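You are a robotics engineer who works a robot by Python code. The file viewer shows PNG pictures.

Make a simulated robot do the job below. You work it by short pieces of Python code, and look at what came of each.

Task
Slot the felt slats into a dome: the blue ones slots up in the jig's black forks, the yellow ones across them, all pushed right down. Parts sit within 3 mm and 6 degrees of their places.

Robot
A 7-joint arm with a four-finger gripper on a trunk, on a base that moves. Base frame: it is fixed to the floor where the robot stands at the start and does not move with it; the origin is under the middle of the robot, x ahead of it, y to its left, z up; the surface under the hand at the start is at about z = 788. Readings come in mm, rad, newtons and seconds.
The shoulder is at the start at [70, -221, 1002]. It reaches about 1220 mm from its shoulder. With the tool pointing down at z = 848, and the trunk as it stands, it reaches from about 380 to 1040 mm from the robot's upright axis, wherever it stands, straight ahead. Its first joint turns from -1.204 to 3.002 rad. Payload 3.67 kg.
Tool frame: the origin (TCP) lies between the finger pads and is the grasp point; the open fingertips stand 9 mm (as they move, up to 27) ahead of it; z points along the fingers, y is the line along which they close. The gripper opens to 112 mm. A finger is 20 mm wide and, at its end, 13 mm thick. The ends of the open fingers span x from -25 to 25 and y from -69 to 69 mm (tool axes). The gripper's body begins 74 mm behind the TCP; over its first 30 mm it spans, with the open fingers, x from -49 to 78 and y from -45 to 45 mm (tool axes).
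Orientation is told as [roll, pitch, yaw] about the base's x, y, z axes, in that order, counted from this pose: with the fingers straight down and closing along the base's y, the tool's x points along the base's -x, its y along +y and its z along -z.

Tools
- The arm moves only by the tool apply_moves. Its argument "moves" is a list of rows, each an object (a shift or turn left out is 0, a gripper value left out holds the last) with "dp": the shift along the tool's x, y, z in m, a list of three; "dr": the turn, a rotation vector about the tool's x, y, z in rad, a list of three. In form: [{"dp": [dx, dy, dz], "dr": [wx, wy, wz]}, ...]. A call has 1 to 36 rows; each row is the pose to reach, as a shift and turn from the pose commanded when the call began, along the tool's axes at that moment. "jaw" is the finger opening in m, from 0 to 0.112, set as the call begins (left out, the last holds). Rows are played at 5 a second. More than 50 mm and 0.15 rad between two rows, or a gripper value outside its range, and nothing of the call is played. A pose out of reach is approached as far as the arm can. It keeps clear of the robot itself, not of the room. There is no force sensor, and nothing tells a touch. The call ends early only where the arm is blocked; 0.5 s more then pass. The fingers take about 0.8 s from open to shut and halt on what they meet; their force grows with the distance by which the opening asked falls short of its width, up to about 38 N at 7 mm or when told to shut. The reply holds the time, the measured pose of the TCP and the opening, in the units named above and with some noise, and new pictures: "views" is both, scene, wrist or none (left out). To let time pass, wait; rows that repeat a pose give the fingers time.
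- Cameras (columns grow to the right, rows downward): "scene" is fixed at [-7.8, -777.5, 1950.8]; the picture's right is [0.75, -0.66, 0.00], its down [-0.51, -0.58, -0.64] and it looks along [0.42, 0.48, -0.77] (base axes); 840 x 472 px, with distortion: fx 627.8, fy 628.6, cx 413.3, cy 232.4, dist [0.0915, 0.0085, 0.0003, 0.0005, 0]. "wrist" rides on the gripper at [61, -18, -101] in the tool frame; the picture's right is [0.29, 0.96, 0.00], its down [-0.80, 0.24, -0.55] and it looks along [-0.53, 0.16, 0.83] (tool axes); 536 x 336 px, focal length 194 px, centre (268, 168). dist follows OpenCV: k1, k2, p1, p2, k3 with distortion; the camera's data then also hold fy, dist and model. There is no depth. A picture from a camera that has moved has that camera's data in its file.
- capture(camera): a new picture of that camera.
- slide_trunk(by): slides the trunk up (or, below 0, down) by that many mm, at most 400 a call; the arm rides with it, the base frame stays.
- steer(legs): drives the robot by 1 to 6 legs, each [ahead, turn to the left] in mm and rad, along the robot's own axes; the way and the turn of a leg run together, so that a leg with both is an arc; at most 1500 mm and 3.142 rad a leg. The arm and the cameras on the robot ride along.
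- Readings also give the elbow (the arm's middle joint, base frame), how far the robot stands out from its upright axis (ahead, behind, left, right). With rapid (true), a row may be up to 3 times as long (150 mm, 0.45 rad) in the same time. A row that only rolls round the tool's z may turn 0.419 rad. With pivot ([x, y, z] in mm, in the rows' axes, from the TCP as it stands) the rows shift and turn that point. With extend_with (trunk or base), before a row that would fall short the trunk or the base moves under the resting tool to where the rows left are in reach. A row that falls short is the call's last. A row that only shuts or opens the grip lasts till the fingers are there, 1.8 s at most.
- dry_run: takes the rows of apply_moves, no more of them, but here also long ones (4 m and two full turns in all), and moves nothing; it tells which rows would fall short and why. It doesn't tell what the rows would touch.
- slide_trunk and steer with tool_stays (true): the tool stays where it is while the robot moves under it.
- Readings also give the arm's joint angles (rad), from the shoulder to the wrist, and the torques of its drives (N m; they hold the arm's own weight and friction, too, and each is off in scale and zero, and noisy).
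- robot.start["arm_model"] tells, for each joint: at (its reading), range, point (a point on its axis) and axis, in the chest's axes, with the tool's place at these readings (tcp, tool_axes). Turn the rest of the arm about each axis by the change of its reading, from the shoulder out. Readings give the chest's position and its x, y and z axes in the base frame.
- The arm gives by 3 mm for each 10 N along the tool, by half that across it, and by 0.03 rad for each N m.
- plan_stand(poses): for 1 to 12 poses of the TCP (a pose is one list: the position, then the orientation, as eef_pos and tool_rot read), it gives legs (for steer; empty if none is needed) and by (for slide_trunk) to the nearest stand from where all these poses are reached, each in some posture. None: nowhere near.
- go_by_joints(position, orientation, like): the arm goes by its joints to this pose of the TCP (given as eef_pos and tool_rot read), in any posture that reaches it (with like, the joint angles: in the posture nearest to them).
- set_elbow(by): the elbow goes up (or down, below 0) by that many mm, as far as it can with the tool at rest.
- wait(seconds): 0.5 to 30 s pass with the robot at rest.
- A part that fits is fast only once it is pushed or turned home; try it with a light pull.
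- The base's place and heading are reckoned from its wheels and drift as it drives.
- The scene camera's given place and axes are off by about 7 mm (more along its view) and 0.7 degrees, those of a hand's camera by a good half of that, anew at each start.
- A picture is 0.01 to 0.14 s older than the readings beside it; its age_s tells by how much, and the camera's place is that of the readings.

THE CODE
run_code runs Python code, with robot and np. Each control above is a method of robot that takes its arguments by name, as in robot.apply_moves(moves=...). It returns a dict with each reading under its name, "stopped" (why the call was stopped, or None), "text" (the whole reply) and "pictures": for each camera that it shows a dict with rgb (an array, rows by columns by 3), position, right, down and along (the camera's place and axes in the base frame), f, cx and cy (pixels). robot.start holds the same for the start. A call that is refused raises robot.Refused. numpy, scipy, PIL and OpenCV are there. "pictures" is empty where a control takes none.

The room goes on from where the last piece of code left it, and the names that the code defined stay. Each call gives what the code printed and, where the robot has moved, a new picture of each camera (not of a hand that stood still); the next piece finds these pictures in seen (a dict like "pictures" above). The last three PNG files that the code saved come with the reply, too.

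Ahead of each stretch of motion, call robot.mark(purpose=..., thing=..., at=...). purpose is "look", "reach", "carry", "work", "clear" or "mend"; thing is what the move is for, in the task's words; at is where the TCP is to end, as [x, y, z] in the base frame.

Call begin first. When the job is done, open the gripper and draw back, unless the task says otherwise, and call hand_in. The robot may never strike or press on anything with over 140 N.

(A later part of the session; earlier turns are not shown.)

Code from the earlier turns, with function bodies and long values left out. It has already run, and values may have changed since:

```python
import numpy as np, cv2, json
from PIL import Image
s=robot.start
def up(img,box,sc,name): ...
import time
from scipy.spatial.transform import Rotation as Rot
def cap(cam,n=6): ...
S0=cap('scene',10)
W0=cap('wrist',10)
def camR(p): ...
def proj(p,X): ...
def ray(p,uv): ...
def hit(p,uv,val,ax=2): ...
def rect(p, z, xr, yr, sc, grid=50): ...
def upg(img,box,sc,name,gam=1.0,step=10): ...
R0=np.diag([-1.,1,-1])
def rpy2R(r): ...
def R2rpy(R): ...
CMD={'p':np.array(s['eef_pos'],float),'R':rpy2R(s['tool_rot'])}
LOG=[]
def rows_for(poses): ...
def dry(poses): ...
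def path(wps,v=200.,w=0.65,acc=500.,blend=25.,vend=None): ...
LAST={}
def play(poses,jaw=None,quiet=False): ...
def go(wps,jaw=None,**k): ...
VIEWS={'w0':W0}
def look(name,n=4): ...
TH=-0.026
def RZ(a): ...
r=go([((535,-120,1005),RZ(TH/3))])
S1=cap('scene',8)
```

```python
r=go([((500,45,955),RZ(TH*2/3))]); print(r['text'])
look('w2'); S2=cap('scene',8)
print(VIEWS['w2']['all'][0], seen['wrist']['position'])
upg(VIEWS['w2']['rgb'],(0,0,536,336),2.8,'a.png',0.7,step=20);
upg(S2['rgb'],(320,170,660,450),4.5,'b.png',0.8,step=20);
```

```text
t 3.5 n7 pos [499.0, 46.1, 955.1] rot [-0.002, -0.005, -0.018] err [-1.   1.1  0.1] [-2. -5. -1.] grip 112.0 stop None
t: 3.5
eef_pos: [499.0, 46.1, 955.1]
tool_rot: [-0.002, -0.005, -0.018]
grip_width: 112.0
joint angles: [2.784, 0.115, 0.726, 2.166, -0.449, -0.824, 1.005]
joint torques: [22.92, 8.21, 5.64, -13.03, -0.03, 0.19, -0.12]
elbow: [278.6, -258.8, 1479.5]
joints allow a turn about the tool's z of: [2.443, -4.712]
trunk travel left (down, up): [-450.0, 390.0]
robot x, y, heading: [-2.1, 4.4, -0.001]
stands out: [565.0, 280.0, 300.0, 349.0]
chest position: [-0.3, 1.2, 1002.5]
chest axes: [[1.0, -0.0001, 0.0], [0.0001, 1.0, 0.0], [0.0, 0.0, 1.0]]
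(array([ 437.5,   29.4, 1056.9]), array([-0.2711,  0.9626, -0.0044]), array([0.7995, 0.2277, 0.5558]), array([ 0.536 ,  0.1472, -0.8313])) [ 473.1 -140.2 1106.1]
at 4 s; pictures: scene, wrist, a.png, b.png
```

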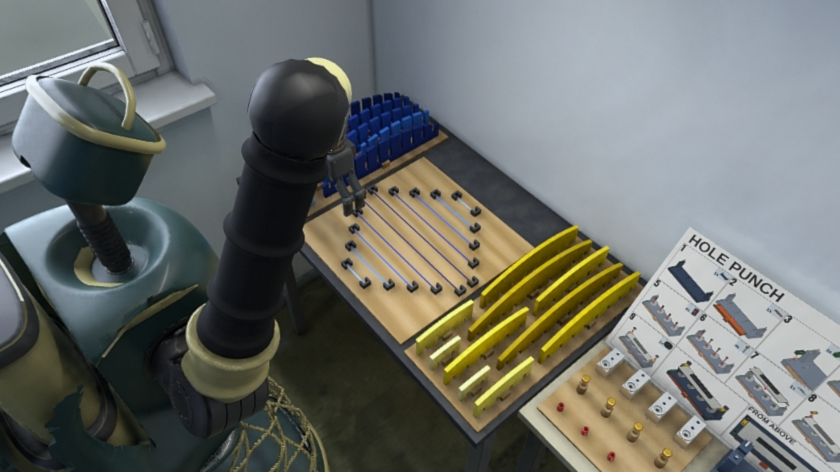

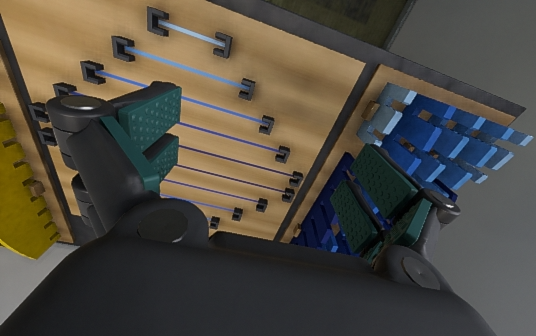

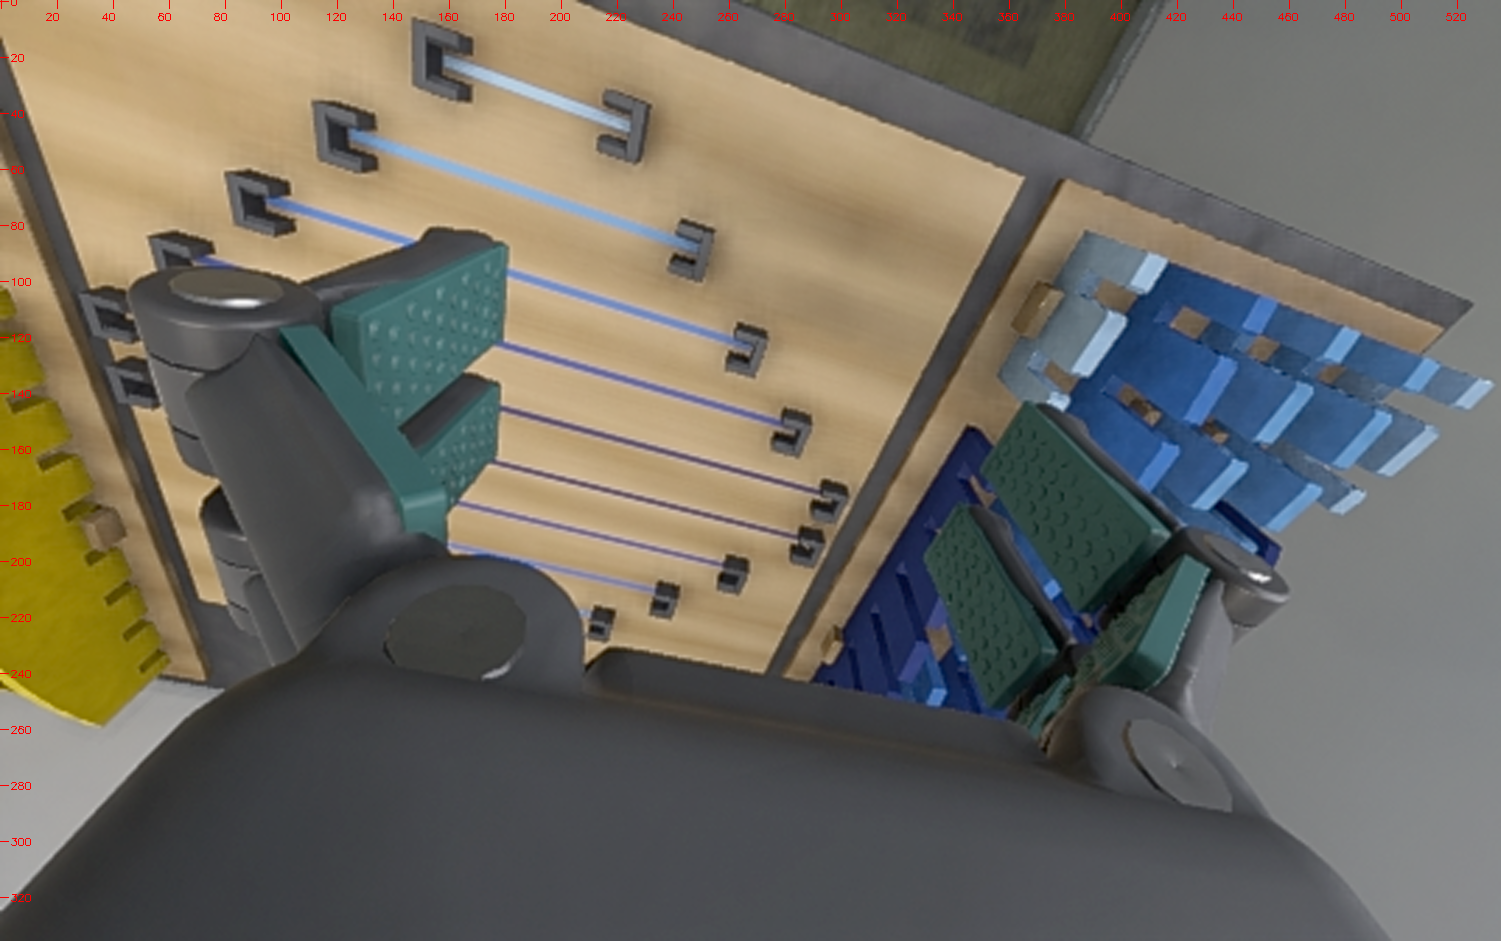

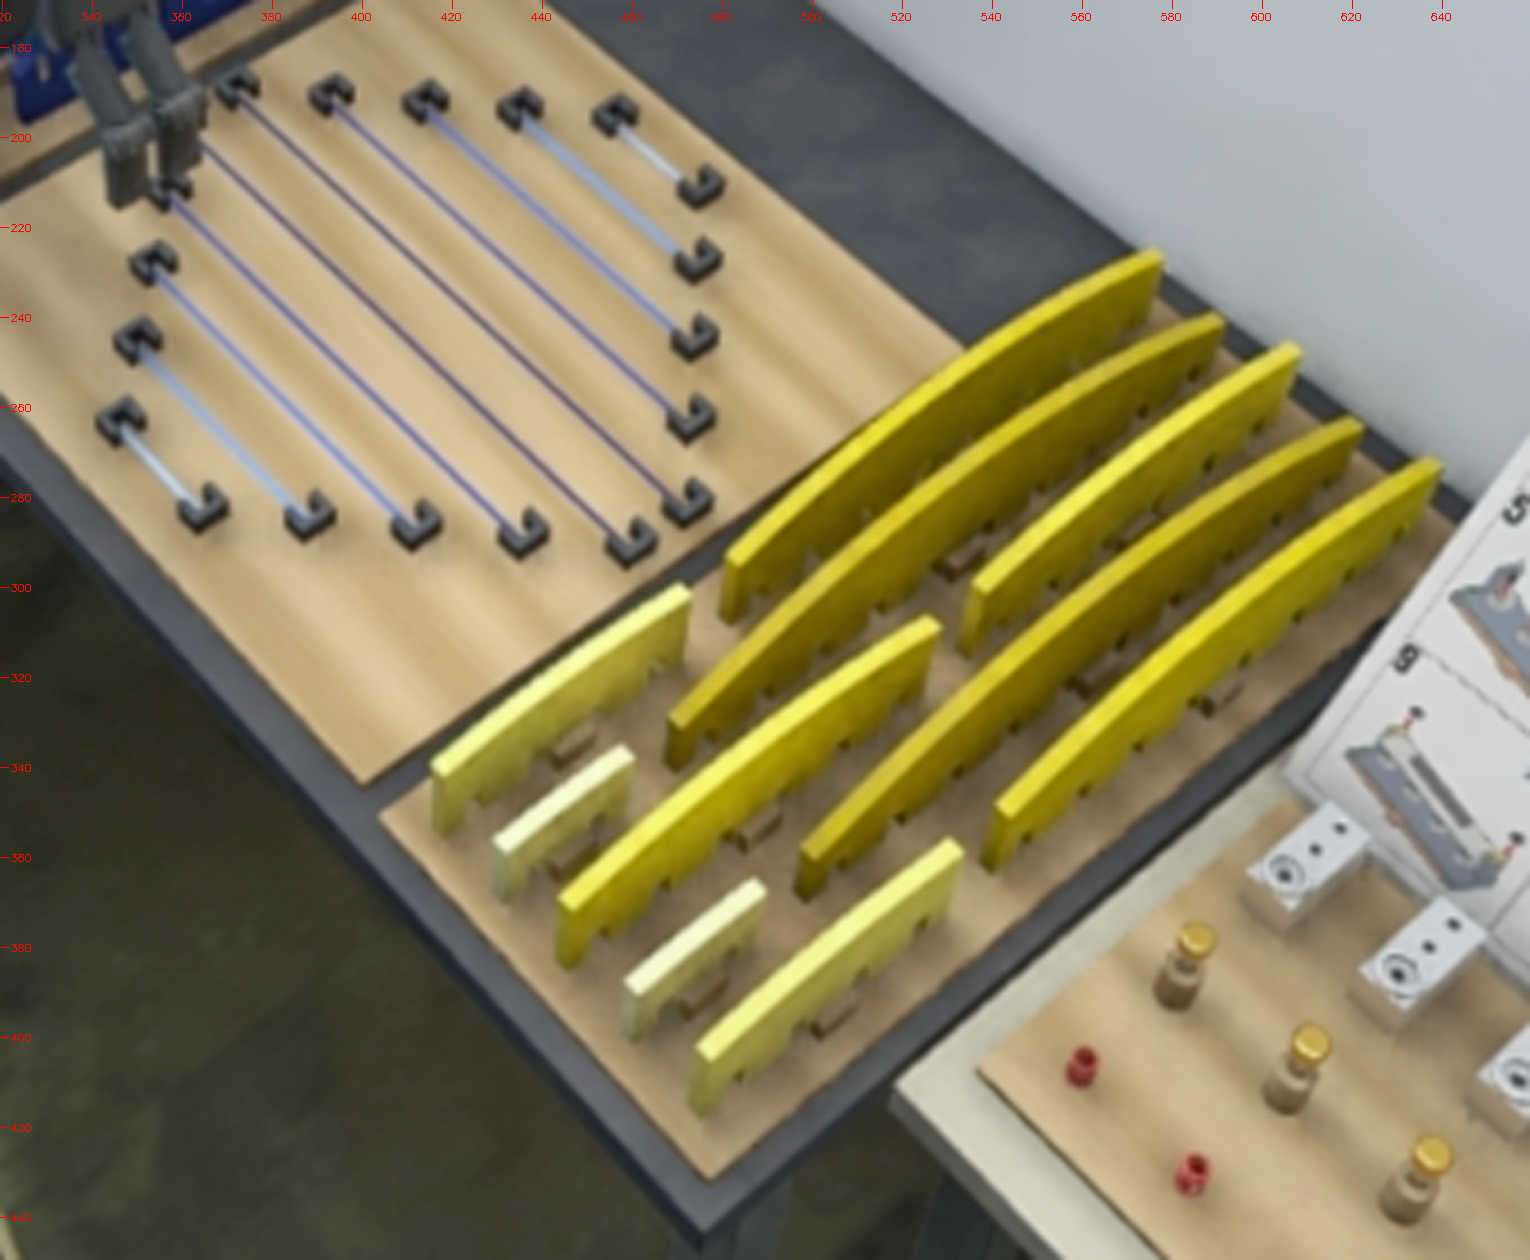

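```python
W1,W2=VIEWS['w1'],VIEWS['w2']
ims=[rect(p,788,(420,600),(-200,100),5,10) for p in (W1,W2)]
Image.fromarray(ims[0]).save('a.png'); Image.fromarray(ims[1]).save('b.png')
def side(p,y0,xr,zr,sc,th=TH,xc=476,gam=.7):
    xs=np.arange(xr[0],xr[1],1/sc); zs=np.arange(zr[1],zr[0],-1/sc); X,Z=np.meshgrid(xs,zs)
    uv=proj(p,np.stack([X,y0+(X-xc)*np.tan(th),Z],-1)).astype(np.float32)
    im=cv2.remap((255*(p['rgb']/255.)**gam).astype(np.uint8),uv[...,0],uv[...,1],cv2.INTER_CUBIC)
    for x in range(int(np.ceil(xr[0]/10))*10,int(xr[1]),10):
        u=int((x-xr[0])*sc); cv2.line(im,(u,0),(u,8),(255,0,0),1); cv2.putText(im,str(x),(u-12,20),0,.35,(255,0,0),1)
    for z in range(int(np.ceil(zr[0]/10))*10,int(zr[1]),10):
        v=int((zr[1]-z)*sc); cv2.line(im,(0,v),(8,v),(255,0,0),1); cv2.putText(im,str(z),(10,v+4),0,.35,(255,0,0),1)
    return im
Image.fromarray(np.vstack([side(W1,185,(420,680),(775,880),5.5),side(W2,185,(420,680),(775,880),5.5)])).save('c.png')
import scipy, os; print(scipy.__version__,np.__version__,cv2.__version__,os.cpu_count())
```

```text
1.16.1 2.3.5 4.12.0 2
at 4 s; pictures: a.png, b.png, c.png
```

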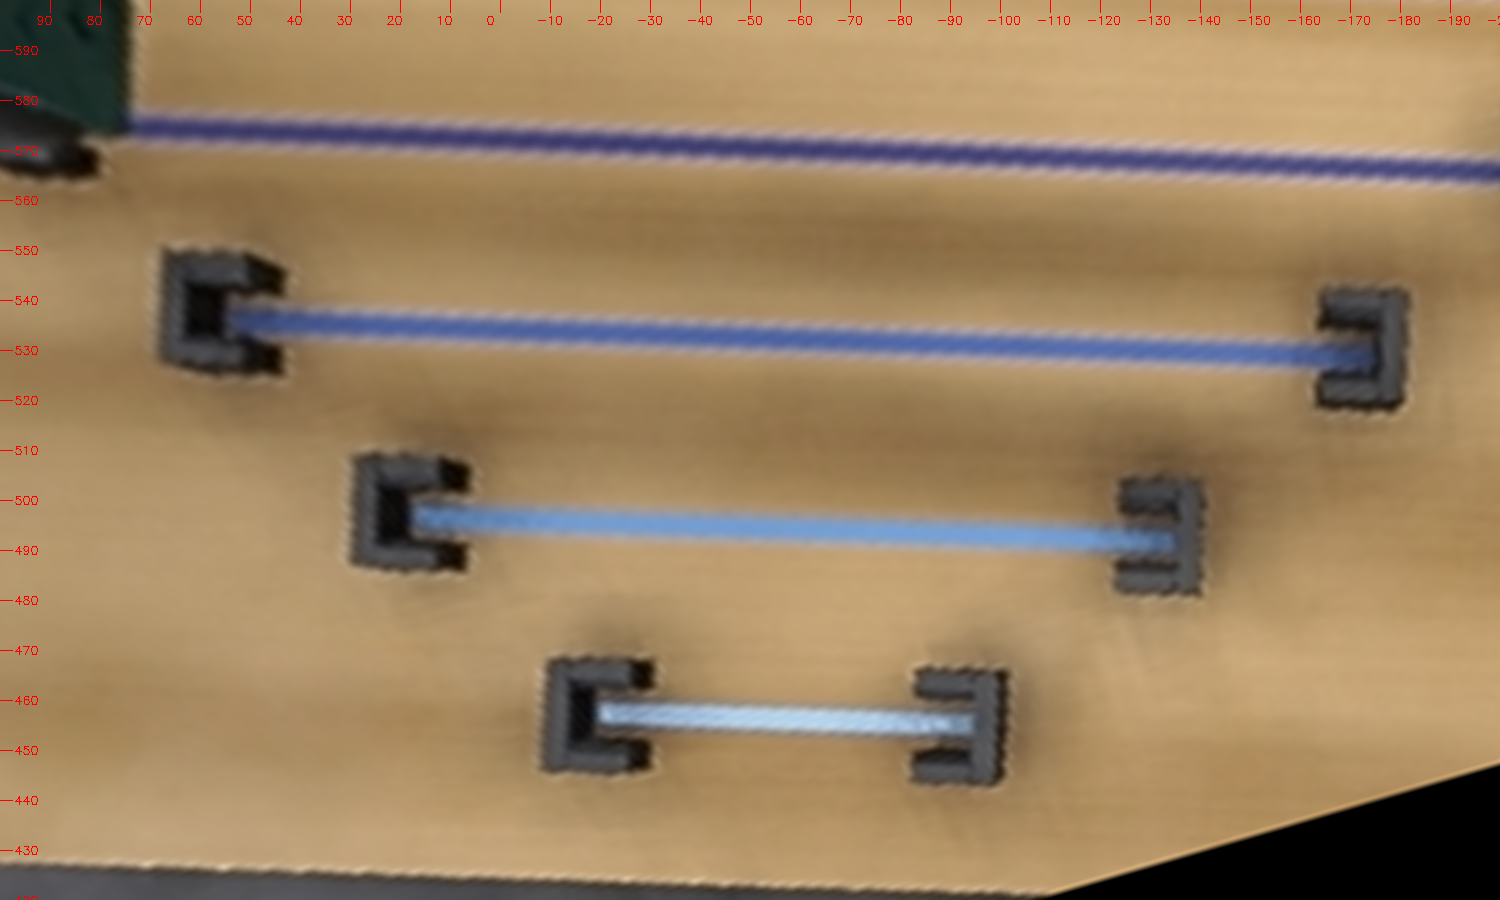

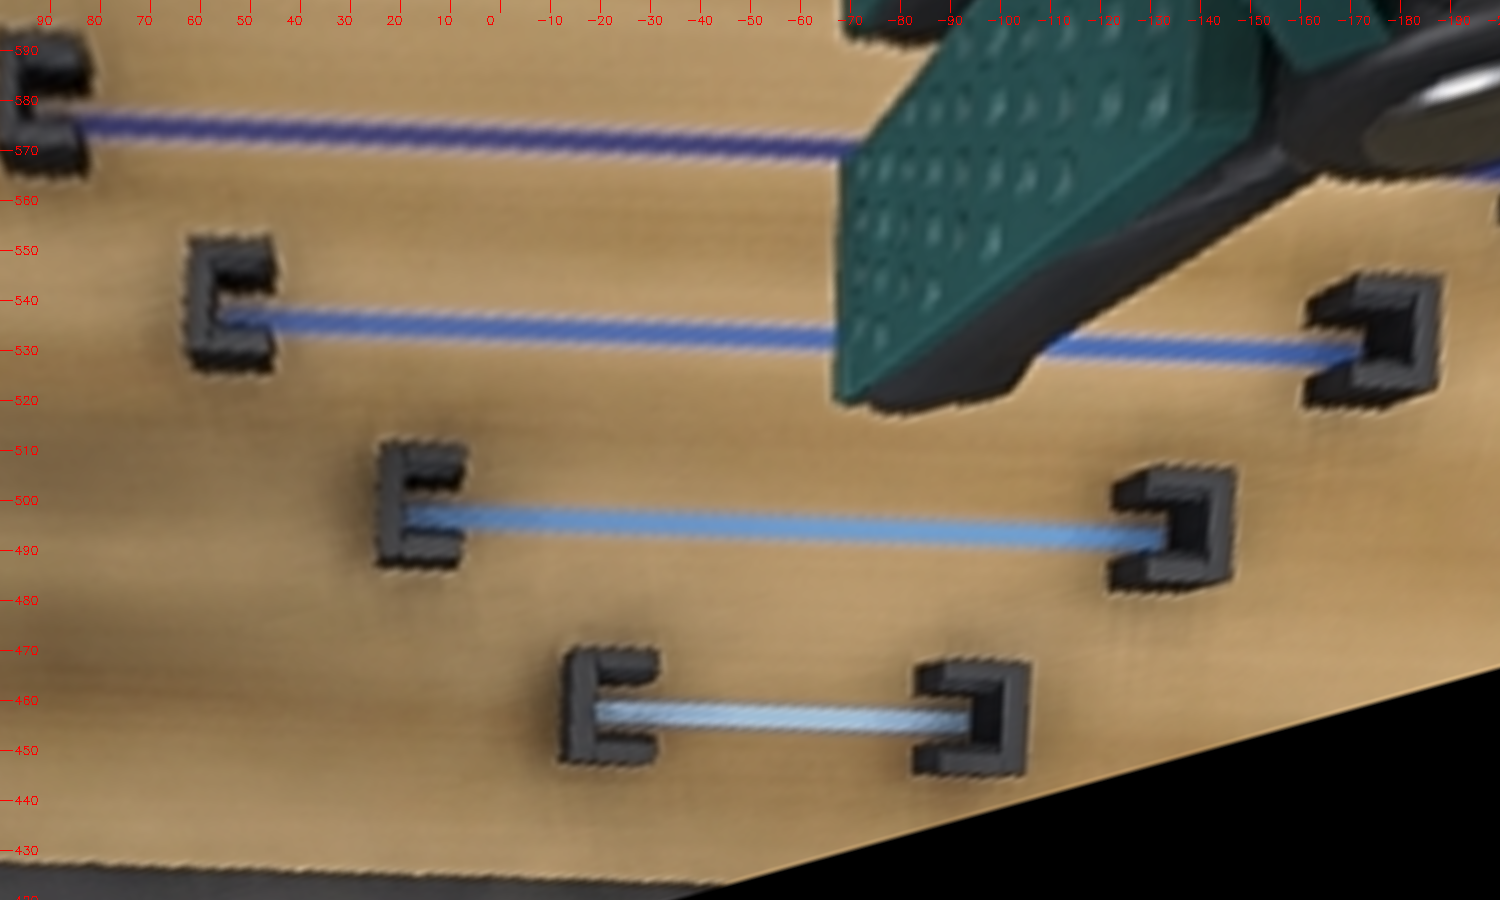

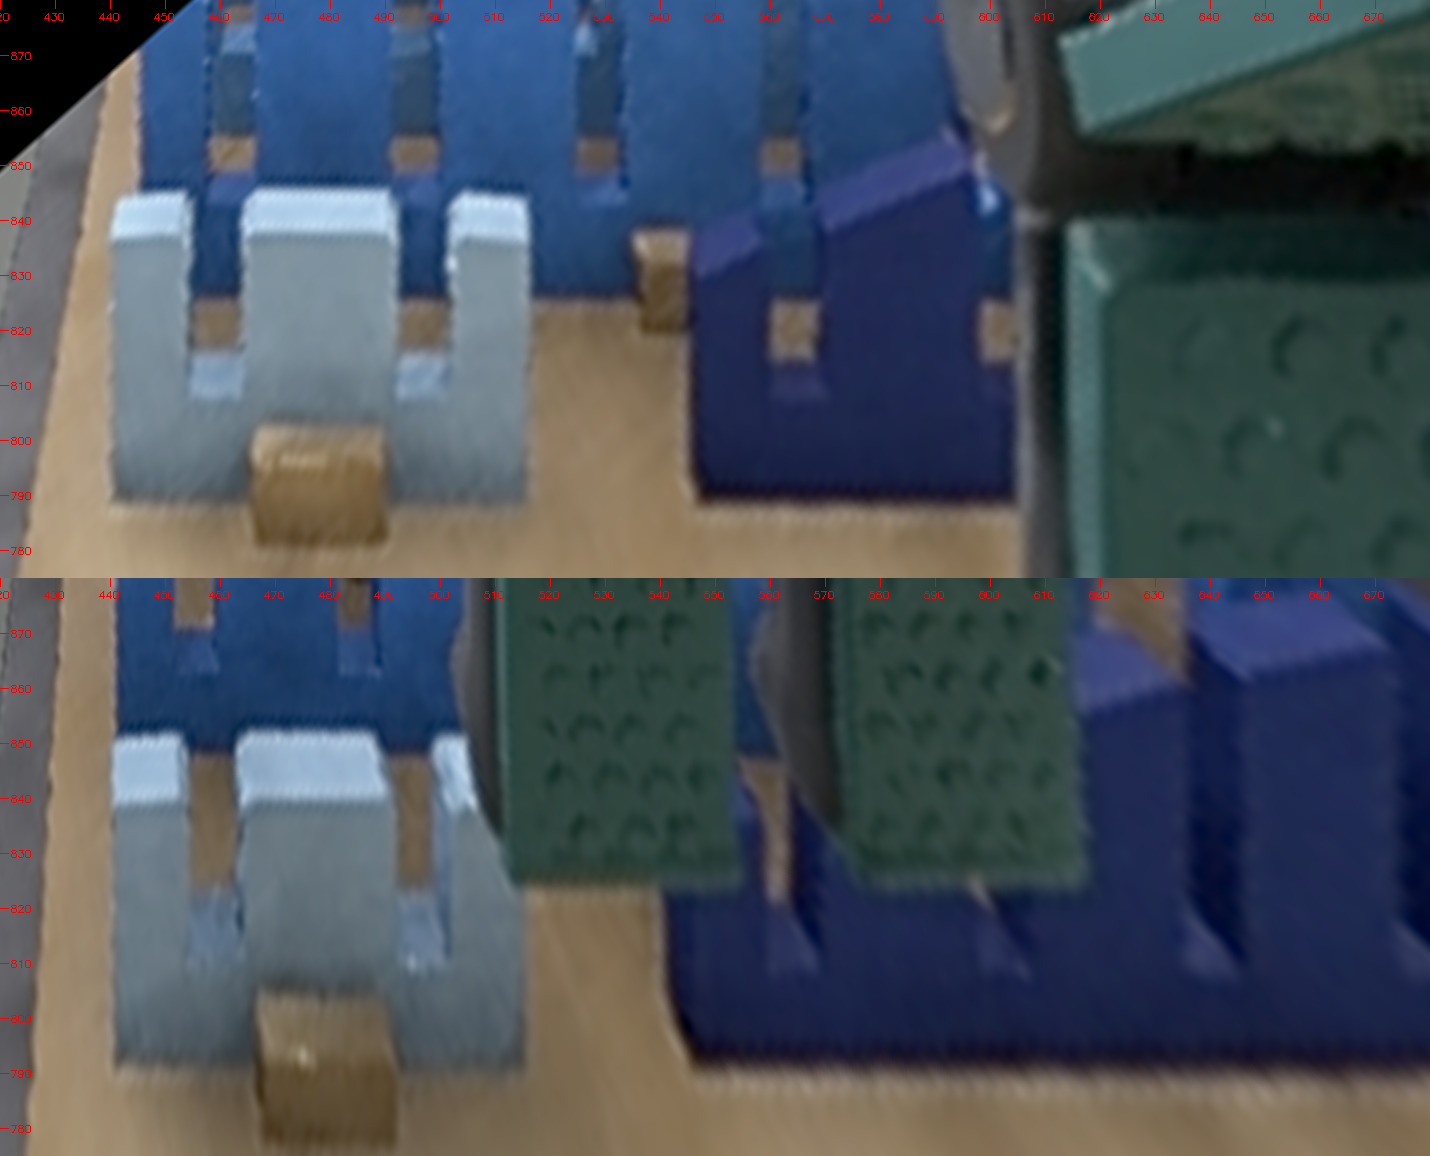

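```python
src=r'''
import numpy as np, cv2
from scipy.spatial.transform import Rotation as Rot
from scipy.ndimage import map_coordinates, gaussian_filter1d
def rv2R(v): return cv2.Rodrigues(np.asarray(v,float))[0]
def Rz(a): c,s=np.cos(a),np.sin(a); return np.array([[c,-s,0],[s,c,0],[0,0,1.]])
def prism(poly,h0,h1,R,t):
    poly=np.asarray(poly,float); n=len(poly)
    V=np.empty((2*n,3)); V[:n,:2]=poly; V[n:,:2]=poly; V[:n,2]=h0; V[n:,2]=h1
    return V@R.T+t
def boxp(x0,x1,y0,y1): return [(x0,y0),(x1,y0),(x1,y1),(x0,y1)]
class Cam:
    def __init__(s,pos,R,f,cx,cy,w,h): s.pos,s.R,s.f,s.cx,s.cy,s.w,s.h=np.asarray(pos,float),R,f,cx,cy,w,h
    def c(s,X): return (np.asarray(X,float)-s.pos)@s.R.T
    def p(s,X):
        c=s.c(X); return np.stack([s.f*c[...,0]/c[...,2]+s.cx,s.f*c[...,1]/c[...,2]+s.cy],-1)
    def ray(s,uv):
        uv=np.asarray(uv,float); d=np.stack([(uv[...,0]-s.cx)/s.f,(uv[...,1]-s.cy)/s.f,np.ones(uv.shape[:-1])],-1)@s.R; return d/np.linalg.norm(d,axis=-1,keepdims=True)
    def hit(s,uv,val,ax=2):
        d=s.ray(uv); return s.pos+d*((val-s.pos[ax])/d[...,ax])[...,None]
def faces(V):
    n=len(V)//2; F=[list(range(n-1,-1,-1)),list(range(n,2*n))]+[[i,(i+1)%n,n+(i+1)%n,n+i] for i in range(n)]
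    ax=V[n]-V[0]; ax/=np.linalg.norm(ax); e=np.roll(V[:n],-1,0)-V[:n]
    ar=np.cross(V[:n]-V[0],np.roll(V[:n],-1,0)-V[0]).sum(0)@ax
    N=np.cross(e,ax)*np.sign(ar); N/=np.linalg.norm(N,axis=1,keepdims=True)+1e-12
    return F,np.vstack([-ax,ax,N])
def clipz(P,zn=8.):
    if (P[:,2]>=zn).all(): return P
    if (P[:,2]<zn).all(): return None
    out=[]
    for a,b in zip(P,np.roll(P,-1,0)):
        if a[2]>=zn: out.append(a)
        if (a[2]>=zn)!=(b[2]>=zn): out.append(a+(b-a)*(zn-a[2])/(b[2]-a[2]))
    return np.array(out)
SS=3
def render(B,cam):
    W,H=cam.w*SS,cam.h*SS; Z=np.zeros((H,W),np.float32); ID=np.full((H,W),-1,np.int32); info=[]
    xs=((np.arange(W)+.5)/SS-.5-cam.cx)/cam.f; ys=((np.arange(H)+.5)/SS-.5-cam.cy)/cam.f
    for bi,(name,V) in enumerate(B.items()):
        F,N=faces(V); C=cam.c(V); Nc=N@cam.R.T; grp=0
        for fi,(f,n) in enumerate(zip(F,Nc)):
            if not(fi>2 and N[fi]@N[fi-1]>0.96): grp=fi
            d=n@C[f[0]]
            if d>=-1e-6: continue
            P=clipz(C[f])
            if P is None: continue
            uv=(np.stack([cam.f*P[:,0]/P[:,2]+cam.cx,cam.f*P[:,1]/P[:,2]+cam.cy],1)+.5)*SS-.5
            x0,y0=np.maximum(np.floor(uv.min(0)),0).astype(int); x1,y1=np.minimum(np.ceil(uv.max(0))+1,[W,H]).astype(int)
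            if x1<=x0 or y1<=y0: continue
            m=np.zeros((y1-y0,x1-x0),np.uint8); cv2.fillPoly(m,[np.round((uv-[x0,y0])*16).astype(np.int32)],1,8,4)
            iz=np.minimum((n[0]*xs[None,x0:x1]+n[1]*ys[y0:y1,None]+n[2])/d,1/P[:,2].min())
            k=(m>0)&(iz>Z[y0:y1,x0:x1]); Z[y0:y1,x0:x1][k]=iz[k]; ID[y0:y1,x0:x1][k]=bi*1000+grp
    return ID,Z
def samples(B,cam,mask=None,step=3.,gap=2.0,use=None,IDZ=None):
    ID,Z=IDZ or render(B,cam); out=[]; off=0
    def at(A,uv):
        q=np.round((uv+.5)*SS-.5).astype(int); return A[np.clip(q[:,1],0,A.shape[0]-1),np.clip(q[:,0],0,A.shape[1]-1)]
    for bi,(name,V) in enumerate(B.items()):
        n=len(V)//2; o=off; off+=2*n
        if use is not None and not use(name): continue
        F,N=faces(V); fr=np.array([N[i]@(V[f[0]]-cam.pos)<0 for i,f in enumerate(F)]); C=cam.c(V)
        E=[(i,(i+1)%n,0,2+i) for i in range(n)]+[(n+i,n+(i+1)%n,1,2+i) for i in range(n)]+[(i,n+i,2+i,2+(i-1)%n) for i in range(n)]
        UV=np.stack([cam.f*C[:,0]/np.maximum(C[:,2],1)+cam.cx,cam.f*C[:,1]/np.maximum(C[:,2],1)+cam.cy],1)
        for a,b,f1,f2 in E:
            if not(fr[f1] or fr[f2]) or N[f1]@N[f2]>0.9 or max(C[a,2],C[b,2])<15: continue
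            if min(C[a,2],C[b,2])<15: L=600.
            else: L=np.linalg.norm(UV[a]-UV[b])
            if L<3: continue
            k=max(1,min(int((L-1.5)/step),300)); m=min(.5,1.2/L)
            for t in m+(1-2*m)*(np.arange(k)+.5)/k: out.append((o+a,o+b,t,bi,int(fr[f1]!=fr[f2])))
    if not out: return None
    A=np.array(out); VV=np.vstack(list(B.values())); a=A[:,0].astype(int); b=A[:,1].astype(int); t=A[:,2]; bi=A[:,3].astype(int)
    X=VV[a]+(VV[b]-VV[a])*t[:,None]; z=cam.c(X)[:,2]; ok=z>15; uv=cam.p(X); d=cam.p(X+(VV[b]-VV[a])*1e-3)-uv; d/=np.linalg.norm(d,axis=1,keepdims=True)+1e-12
    nr=np.stack([-d[:,1],d[:,0]],1); ok&=(uv[:,0]>3)&(uv[:,0]<cam.w-4)&(uv[:,1]>3)&(uv[:,1]<cam.h-4); uv=np.where(ok[:,None],uv,5)
    l1,l2,r1,r2=[at(ID,uv+nr*s_) for s_ in (-.6,-gap,.6,gap)]
    zl,zr=1/(at(Z,uv-nr*.6)+1e-9),1/(at(Z,uv+nr*.6)+1e-9); tol=1.5+z/cam.f*3
    ok&=(l1!=r1)&(l1==l2)&(r1==r2)&(((l1//1000==bi)&(abs(zl-z)<tol))|((r1//1000==bi)&(abs(zr-z)<tol)))&(np.minimum(zl,zr)>z-tol)
    ok&=~((l1//1000!=bi)&(zl<z-2))&~((r1//1000!=bi)&(zr<z-2))
    if mask is not None: ok&=mask[np.round(uv[:,1]).astype(int),np.round(uv[:,0]).astype(int)]==0
    return dict(a=a[ok],b=b[ok],t=t[ok],bi=bi[ok],uv=uv[ok],n=nr[ok],d=d[ok],sil=A[ok,4]>0)
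def profile(img,uv,n,d,ss):
    P=0
    for k in (-.8,0,.8):
        q=(uv[:,None]+n[:,None]*ss[None,:,None]+d[:,None]*k).astype(np.float32)
        P=P+cv2.remap(img,q[...,0],q[...,1],cv2.INTER_CUBIC,borderMode=cv2.BORDER_REPLICATE)/3
    return P
def measure(img,S,R=2.5,thr=5.):
    ss=np.arange(-R-1.5,R+1.51,.25); P=profile(img,S['uv'],S['n'],S['d'],ss)
    G=np.linalg.norm(gaussian_filter1d(P,1.6,axis=1,order=1,mode='nearest'),axis=2)*4
    pk=np.zeros_like(G,bool); pk[:,1:-1]=(G[:,1:-1]>=G[:,:-2])&(G[:,1:-1]>G[:,2:]); pk[:,abs(ss)>R]=False
    sc=np.where(pk,G*np.exp(-.5*(ss/(R*.6))**2),0); j=np.clip(sc.argmax(1),1,len(ss)-2); i=np.arange(len(j))
    g0,g1,g2=G[i,j-1],G[i,j],G[i,j+1]; o=ss[j]+.25*np.clip(.5*(g0-g2)/(g0-2*g1+g2-1e-9),-1,1)
    ok=(sc.max(1)>0)&(g1>thr)
    M={k:v[ok] for k,v in S.items()}; M['o']=o[ok]; M['m']=M['uv']+M['n']*o[ok,None]; M['w']=np.minimum(1,g1[ok]/20)**.5
    return M
def overlay(img,B,cam,box=None,sc=3,gam=.7,M=None,mask=None,use=None):
    x0,y0,x1,y1=box or (0,0,cam.w,cam.h)
    im=cv2.resize((255*(np.clip(img[y0:y1,x0:x1],0,255)/255.)**gam).astype(np.uint8),None,fx=sc,fy=sc,interpolation=cv2.INTER_CUBIC)
    S=samples(B,cam,mask,step=max(1.,7/sc),gap=.6,use=use)
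    f=lambda q:tuple(np.round(((q-[x0,y0]+.5)*sc-.5)*8).astype(int))
    if S is not None:
        for q in S['uv']: cv2.circle(im,f(q),6,(255,0,0),-1,cv2.LINE_AA,3)
    if M is not None:
        for q in M['m']: cv2.circle(im,f(q),8,(0,255,0),-1,cv2.LINE_AA,3)
    return im
'''
open('vis.py','w').write(src); exec(src)
# ---- parameters
PR={}
def par(n,v,sg): PR[n]=[float(v),float(v),float(sg)]   # value, prior mean, prior sigma
def vals(): return {k:v[0] for k,v in PR.items()}
for n,v,sg in [('jx',627.5,10),('jy',-61.5,10),('jth',-0.028,.05),('jz',788,5),('P',38,1),('fin',5.5,2),('fout',11,2),('fe',19,3),('fb',5,2),('fd',11,3),('fh',13,4),('jhx',202,10),('jhy',207,10),('bt',6,3),
   ('T',8.5,2),('E',19,2),('sw',5,2),('hs',19,3),('H0',83,8),('ka',34,8),('kb',0,5),('nw',5,2),('hn',19,3),('bz',0,3),('yz',0,3),('hl',12.5,3),('hw',6,2),('hh',10,3),('hg',.5,1)]: par(n,v,sg)
for k in 'xyz': par('he'+k,0,4); par('her'+k,0,.007); par('sc'+k,0,8); par('scr'+k,0,.012)
par('wf',0,.003); par('wcx',-.5,.3); par('wcy',-.5,.3)
# slats: name -> (slots, x, y)
def rk(u,v): return np.array([478,189.])+Rz(-0.03)[:2,:2]@[u,v]
SL={'b2a':(2,*rk(0,0)),'b10a':(10,*rk(258,0)),'b6a':(6,*rk(76,43)),'b6b':(6,*rk(334,43)),'b4a':(4,*rk(38,86)),'b8a':(8,*rk(296,86)),'b4b':(4,*rk(38,129)),'b8b':(8,*rk(296,129)),'b2b':(2,*rk(0,172)),'b10b':(10,*rk(258,172))}
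def yk(u,v): return np.array([463,-302.])+Rz(-0.03)[:2,:2]@[u,v]
SL.update({'y4a':(4,*yk(38,0)),'y8a':(8,*yk(296,0)),'y2a':(2,*yk(0,-43)),'y10a':(10,*yk(258,-43)),'y6a':(6,*yk(76,-86)),'y6b':(6,*yk(334,-86)),'y2b':(2,*yk(0,-129)),'y10b':(10,*yk(258,-129)),'y4b':(4,*yk(38,-172)),'y8b':(8,*yk(296,-172))})
for k,(n,x,y) in SL.items(): par(k+'x',x,8); par(k+'y',y,8); par(k+'th',-0.03,.03)
def top(q,n,u):
    d=(5.5-n/2)*q['P']-0*q['P']; d=(5-n/2+.5)*q['P']; r2=(np.asarray(u,float)**2+d*d)/171.**2
    return q['H0']-q['ka']*r2-q['kb']*r2*(r2-1)
def slatpoly(q,col,n):
    P=q['P']; L=(n-1)/2*P+q['E']; cs=(np.arange(n)-(n-1)/2)*P
    if col=='b':
        w=q['sw']; u=[L]; z=[None]
        for c in cs[::-1]:
            u+=[c+w,c+w,c-w,c-w]; z+=[None,q['hs'],q['hs'],None]
        u.append(-L); z.append(None); tz=top(q,n,u)
        return [(-L,0),(L,0)]+[(a,t if b is None else b) for a,b,t in zip(u,z,tz)]
    w=q['nw']; pl=[(-L,0)]
    for c in cs: pl+=[(c-w,0),(c-w,q['hn']),(c+w,q['hn']),(c+w,0)]
    u=np.linspace(L,-L,2*n+1)
    return pl+[(L,0)]+list(zip(u,top(q,n,u)))
RS=np.array([[1,0,0],[0,0,-1],[0,1,0.]])  # poly x->x, poly y->z, extrusion -> -y
def slatV(q,k,R,t): return prism(slatpoly(q,k[0],SL[k][0]),-q['T']/2,q['T']/2,R@RS,t)
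NS=[2,4,6,8,10,10,8,6,4,2]
def jigB(q):
    B={}; R=Rz(q['jth']); t=np.array([q['jx'],q['jy'],q['jz']])
    B['jig']=prism(boxp(-q['jhx'],q['jhx'],-q['jhy'],q['jhy']),-q['bt'],0,R,t)
    i_,o_=q['fin'],q['fout']
    for i,n in enumerate(NS):
        e=(n-1)/2*q['P']+q['fe']; x=(i-4.5)*q['P']
        pl=np.array([(-o_,e-q['fd']),(-i_,e-q['fd']),(-i_,e),(i_,e),(i_,e-q['fd']),(o_,e-q['fd']),(o_,e+q['fb']),(-o_,e+q['fb'])])
        for sg in (1,-1): B['f%d%s'%(i,'+-'[sg<0])]=prism(pl*sg+[x,0],0,q['fh'],R,t)
    return B
def rackB(q,names=None):
    B={}
    for k in (names or SL):
        R=Rz(q[k+'th']); t=np.array([q[k+'x'],q[k+'y'],q['jz']+q[k[0]+'z']])
        B[k]=slatV(q,k,R,t)
        for sg in (1,-1): B['h'+k+'+-'[sg<0]]=prism(np.array(boxp(-q['hl'],q['hl'],q['T']/2+q['hg'],q['T']/2+q['hg']+q['hw']))*sg,0,q['hh'],R,t)
    return B
def build0(q): B=jigB(q); B.update(rackB(q)); return B
def undist(p):
    K=np.array([[p['f'],0,p['cx']],[0,p['fy'],p['cy']],[0,0,1]]); K2=K.copy(); K2[1,1]=p['f']
    m=cv2.initUndistortRectifyMap(K,p['dist'],None,K2,(840,472),cv2.CV_32FC1); return cv2.remap(p['rgb'].astype(np.float32),m[0],m[1],cv2.INTER_CUBIC)
def addview(name):
    p=VIEWS[name]
    if 'dist' in p: p['img']=undist(p)
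    else:
        p['img']=p['rgb'].astype(np.float32)
        for k in 'xyz': par(name+'_'+k,0,.6); par(name+'_r'+k,0,.002)
    p['R']=camR(p)
def getcam(q,name):
    p=VIEWS[name]; R=p['R']
    if 'dist' in p: return Cam(p['position']+[q['scx'],q['scy'],q['scz']],rv2R([q['scrx'],q['scry'],q['scrz']])@R,p['f'],p['cx'],p['cy'],840,472)
    pos=p['position']+R.T@[q['hex'],q['hey'],q['hez']]+[q[name+'_x'],q[name+'_y'],q[name+'_z']]
    return Cam(pos,rv2R([q['herx'],q['hery'],q['herz']])@R@rv2R([q[name+'_rx'],q[name+'_ry'],q[name+'_rz']]).T,p['f']*(1+q['wf']),p['cx']+q['wcx'],p['cy']+q['wcy'],536,336)
VIEWS.update(s0=S0,s1=S1,s2=S2)
for v in VIEWS: addview(v)
def pmask(polys,w=536,h=336,d=3):
    m=np.zeros((h,w),np.uint8)
    for pl in polys: cv2.fillPoly(m,[np.array(pl,np.int32)],1)
    return cv2.dilate(m,np.ones((2*d+1,2*d+1),np.uint8))
BODY=[(0,325),(66,254),(96,237),(125,212),(148,200),(180,198),(200,210),(208,230),(372,255),(380,247),(405,245),(440,270),(450,290),(497,335),(0,335)]
M112=pmask([BODY,[(96,237),(75,215),(71,170),(55,150),(46,105),(60,96),(112,95),(152,81),(181,86),(178,165),(160,182),(160,200)],[(372,255),(352,253),(330,198),(343,179),(358,180),(350,167),(366,143),(378,145),(421,188),(442,190),(460,208),(455,220),(440,225),(432,265)]])
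for v in ('w0','w1','w2'): VIEWS[v]['mask']=M112
S0['mask']=pmask([[(150,330),(310,290),(365,245),(420,170),(455,112),(500,118),(505,240),(480,270),(445,265),(425,360),(230,440)]],840,472)
S1['mask']=pmask([[(170,340),(285,215),(300,165),(385,98),(422,110),(436,235),(405,240),(395,215),(360,280),(260,420)]],840,472)
S2['mask']=pmask([[(180,340),(250,70),(320,52),(355,85),(368,215),(340,218),(325,185),(280,400)]],840,472)
q=vals(); B=build0(q)
for v,f in zip(('w1','w2','s2'),'abc'):
    t0=time.time(); p=VIEWS[v]
    Image.fromarray(overlay(p['img'],B,getcam(q,v),box=(230,80,660,440) if v[0]=='s' else None,mask=p['mask'])).save(f+'.png'); print(time.time()-t0)
```

```text
0.9566266536712646
0.8905882835388184
0.813107967376709
at 4 s; pictures: a.png, b.png, c.png
```

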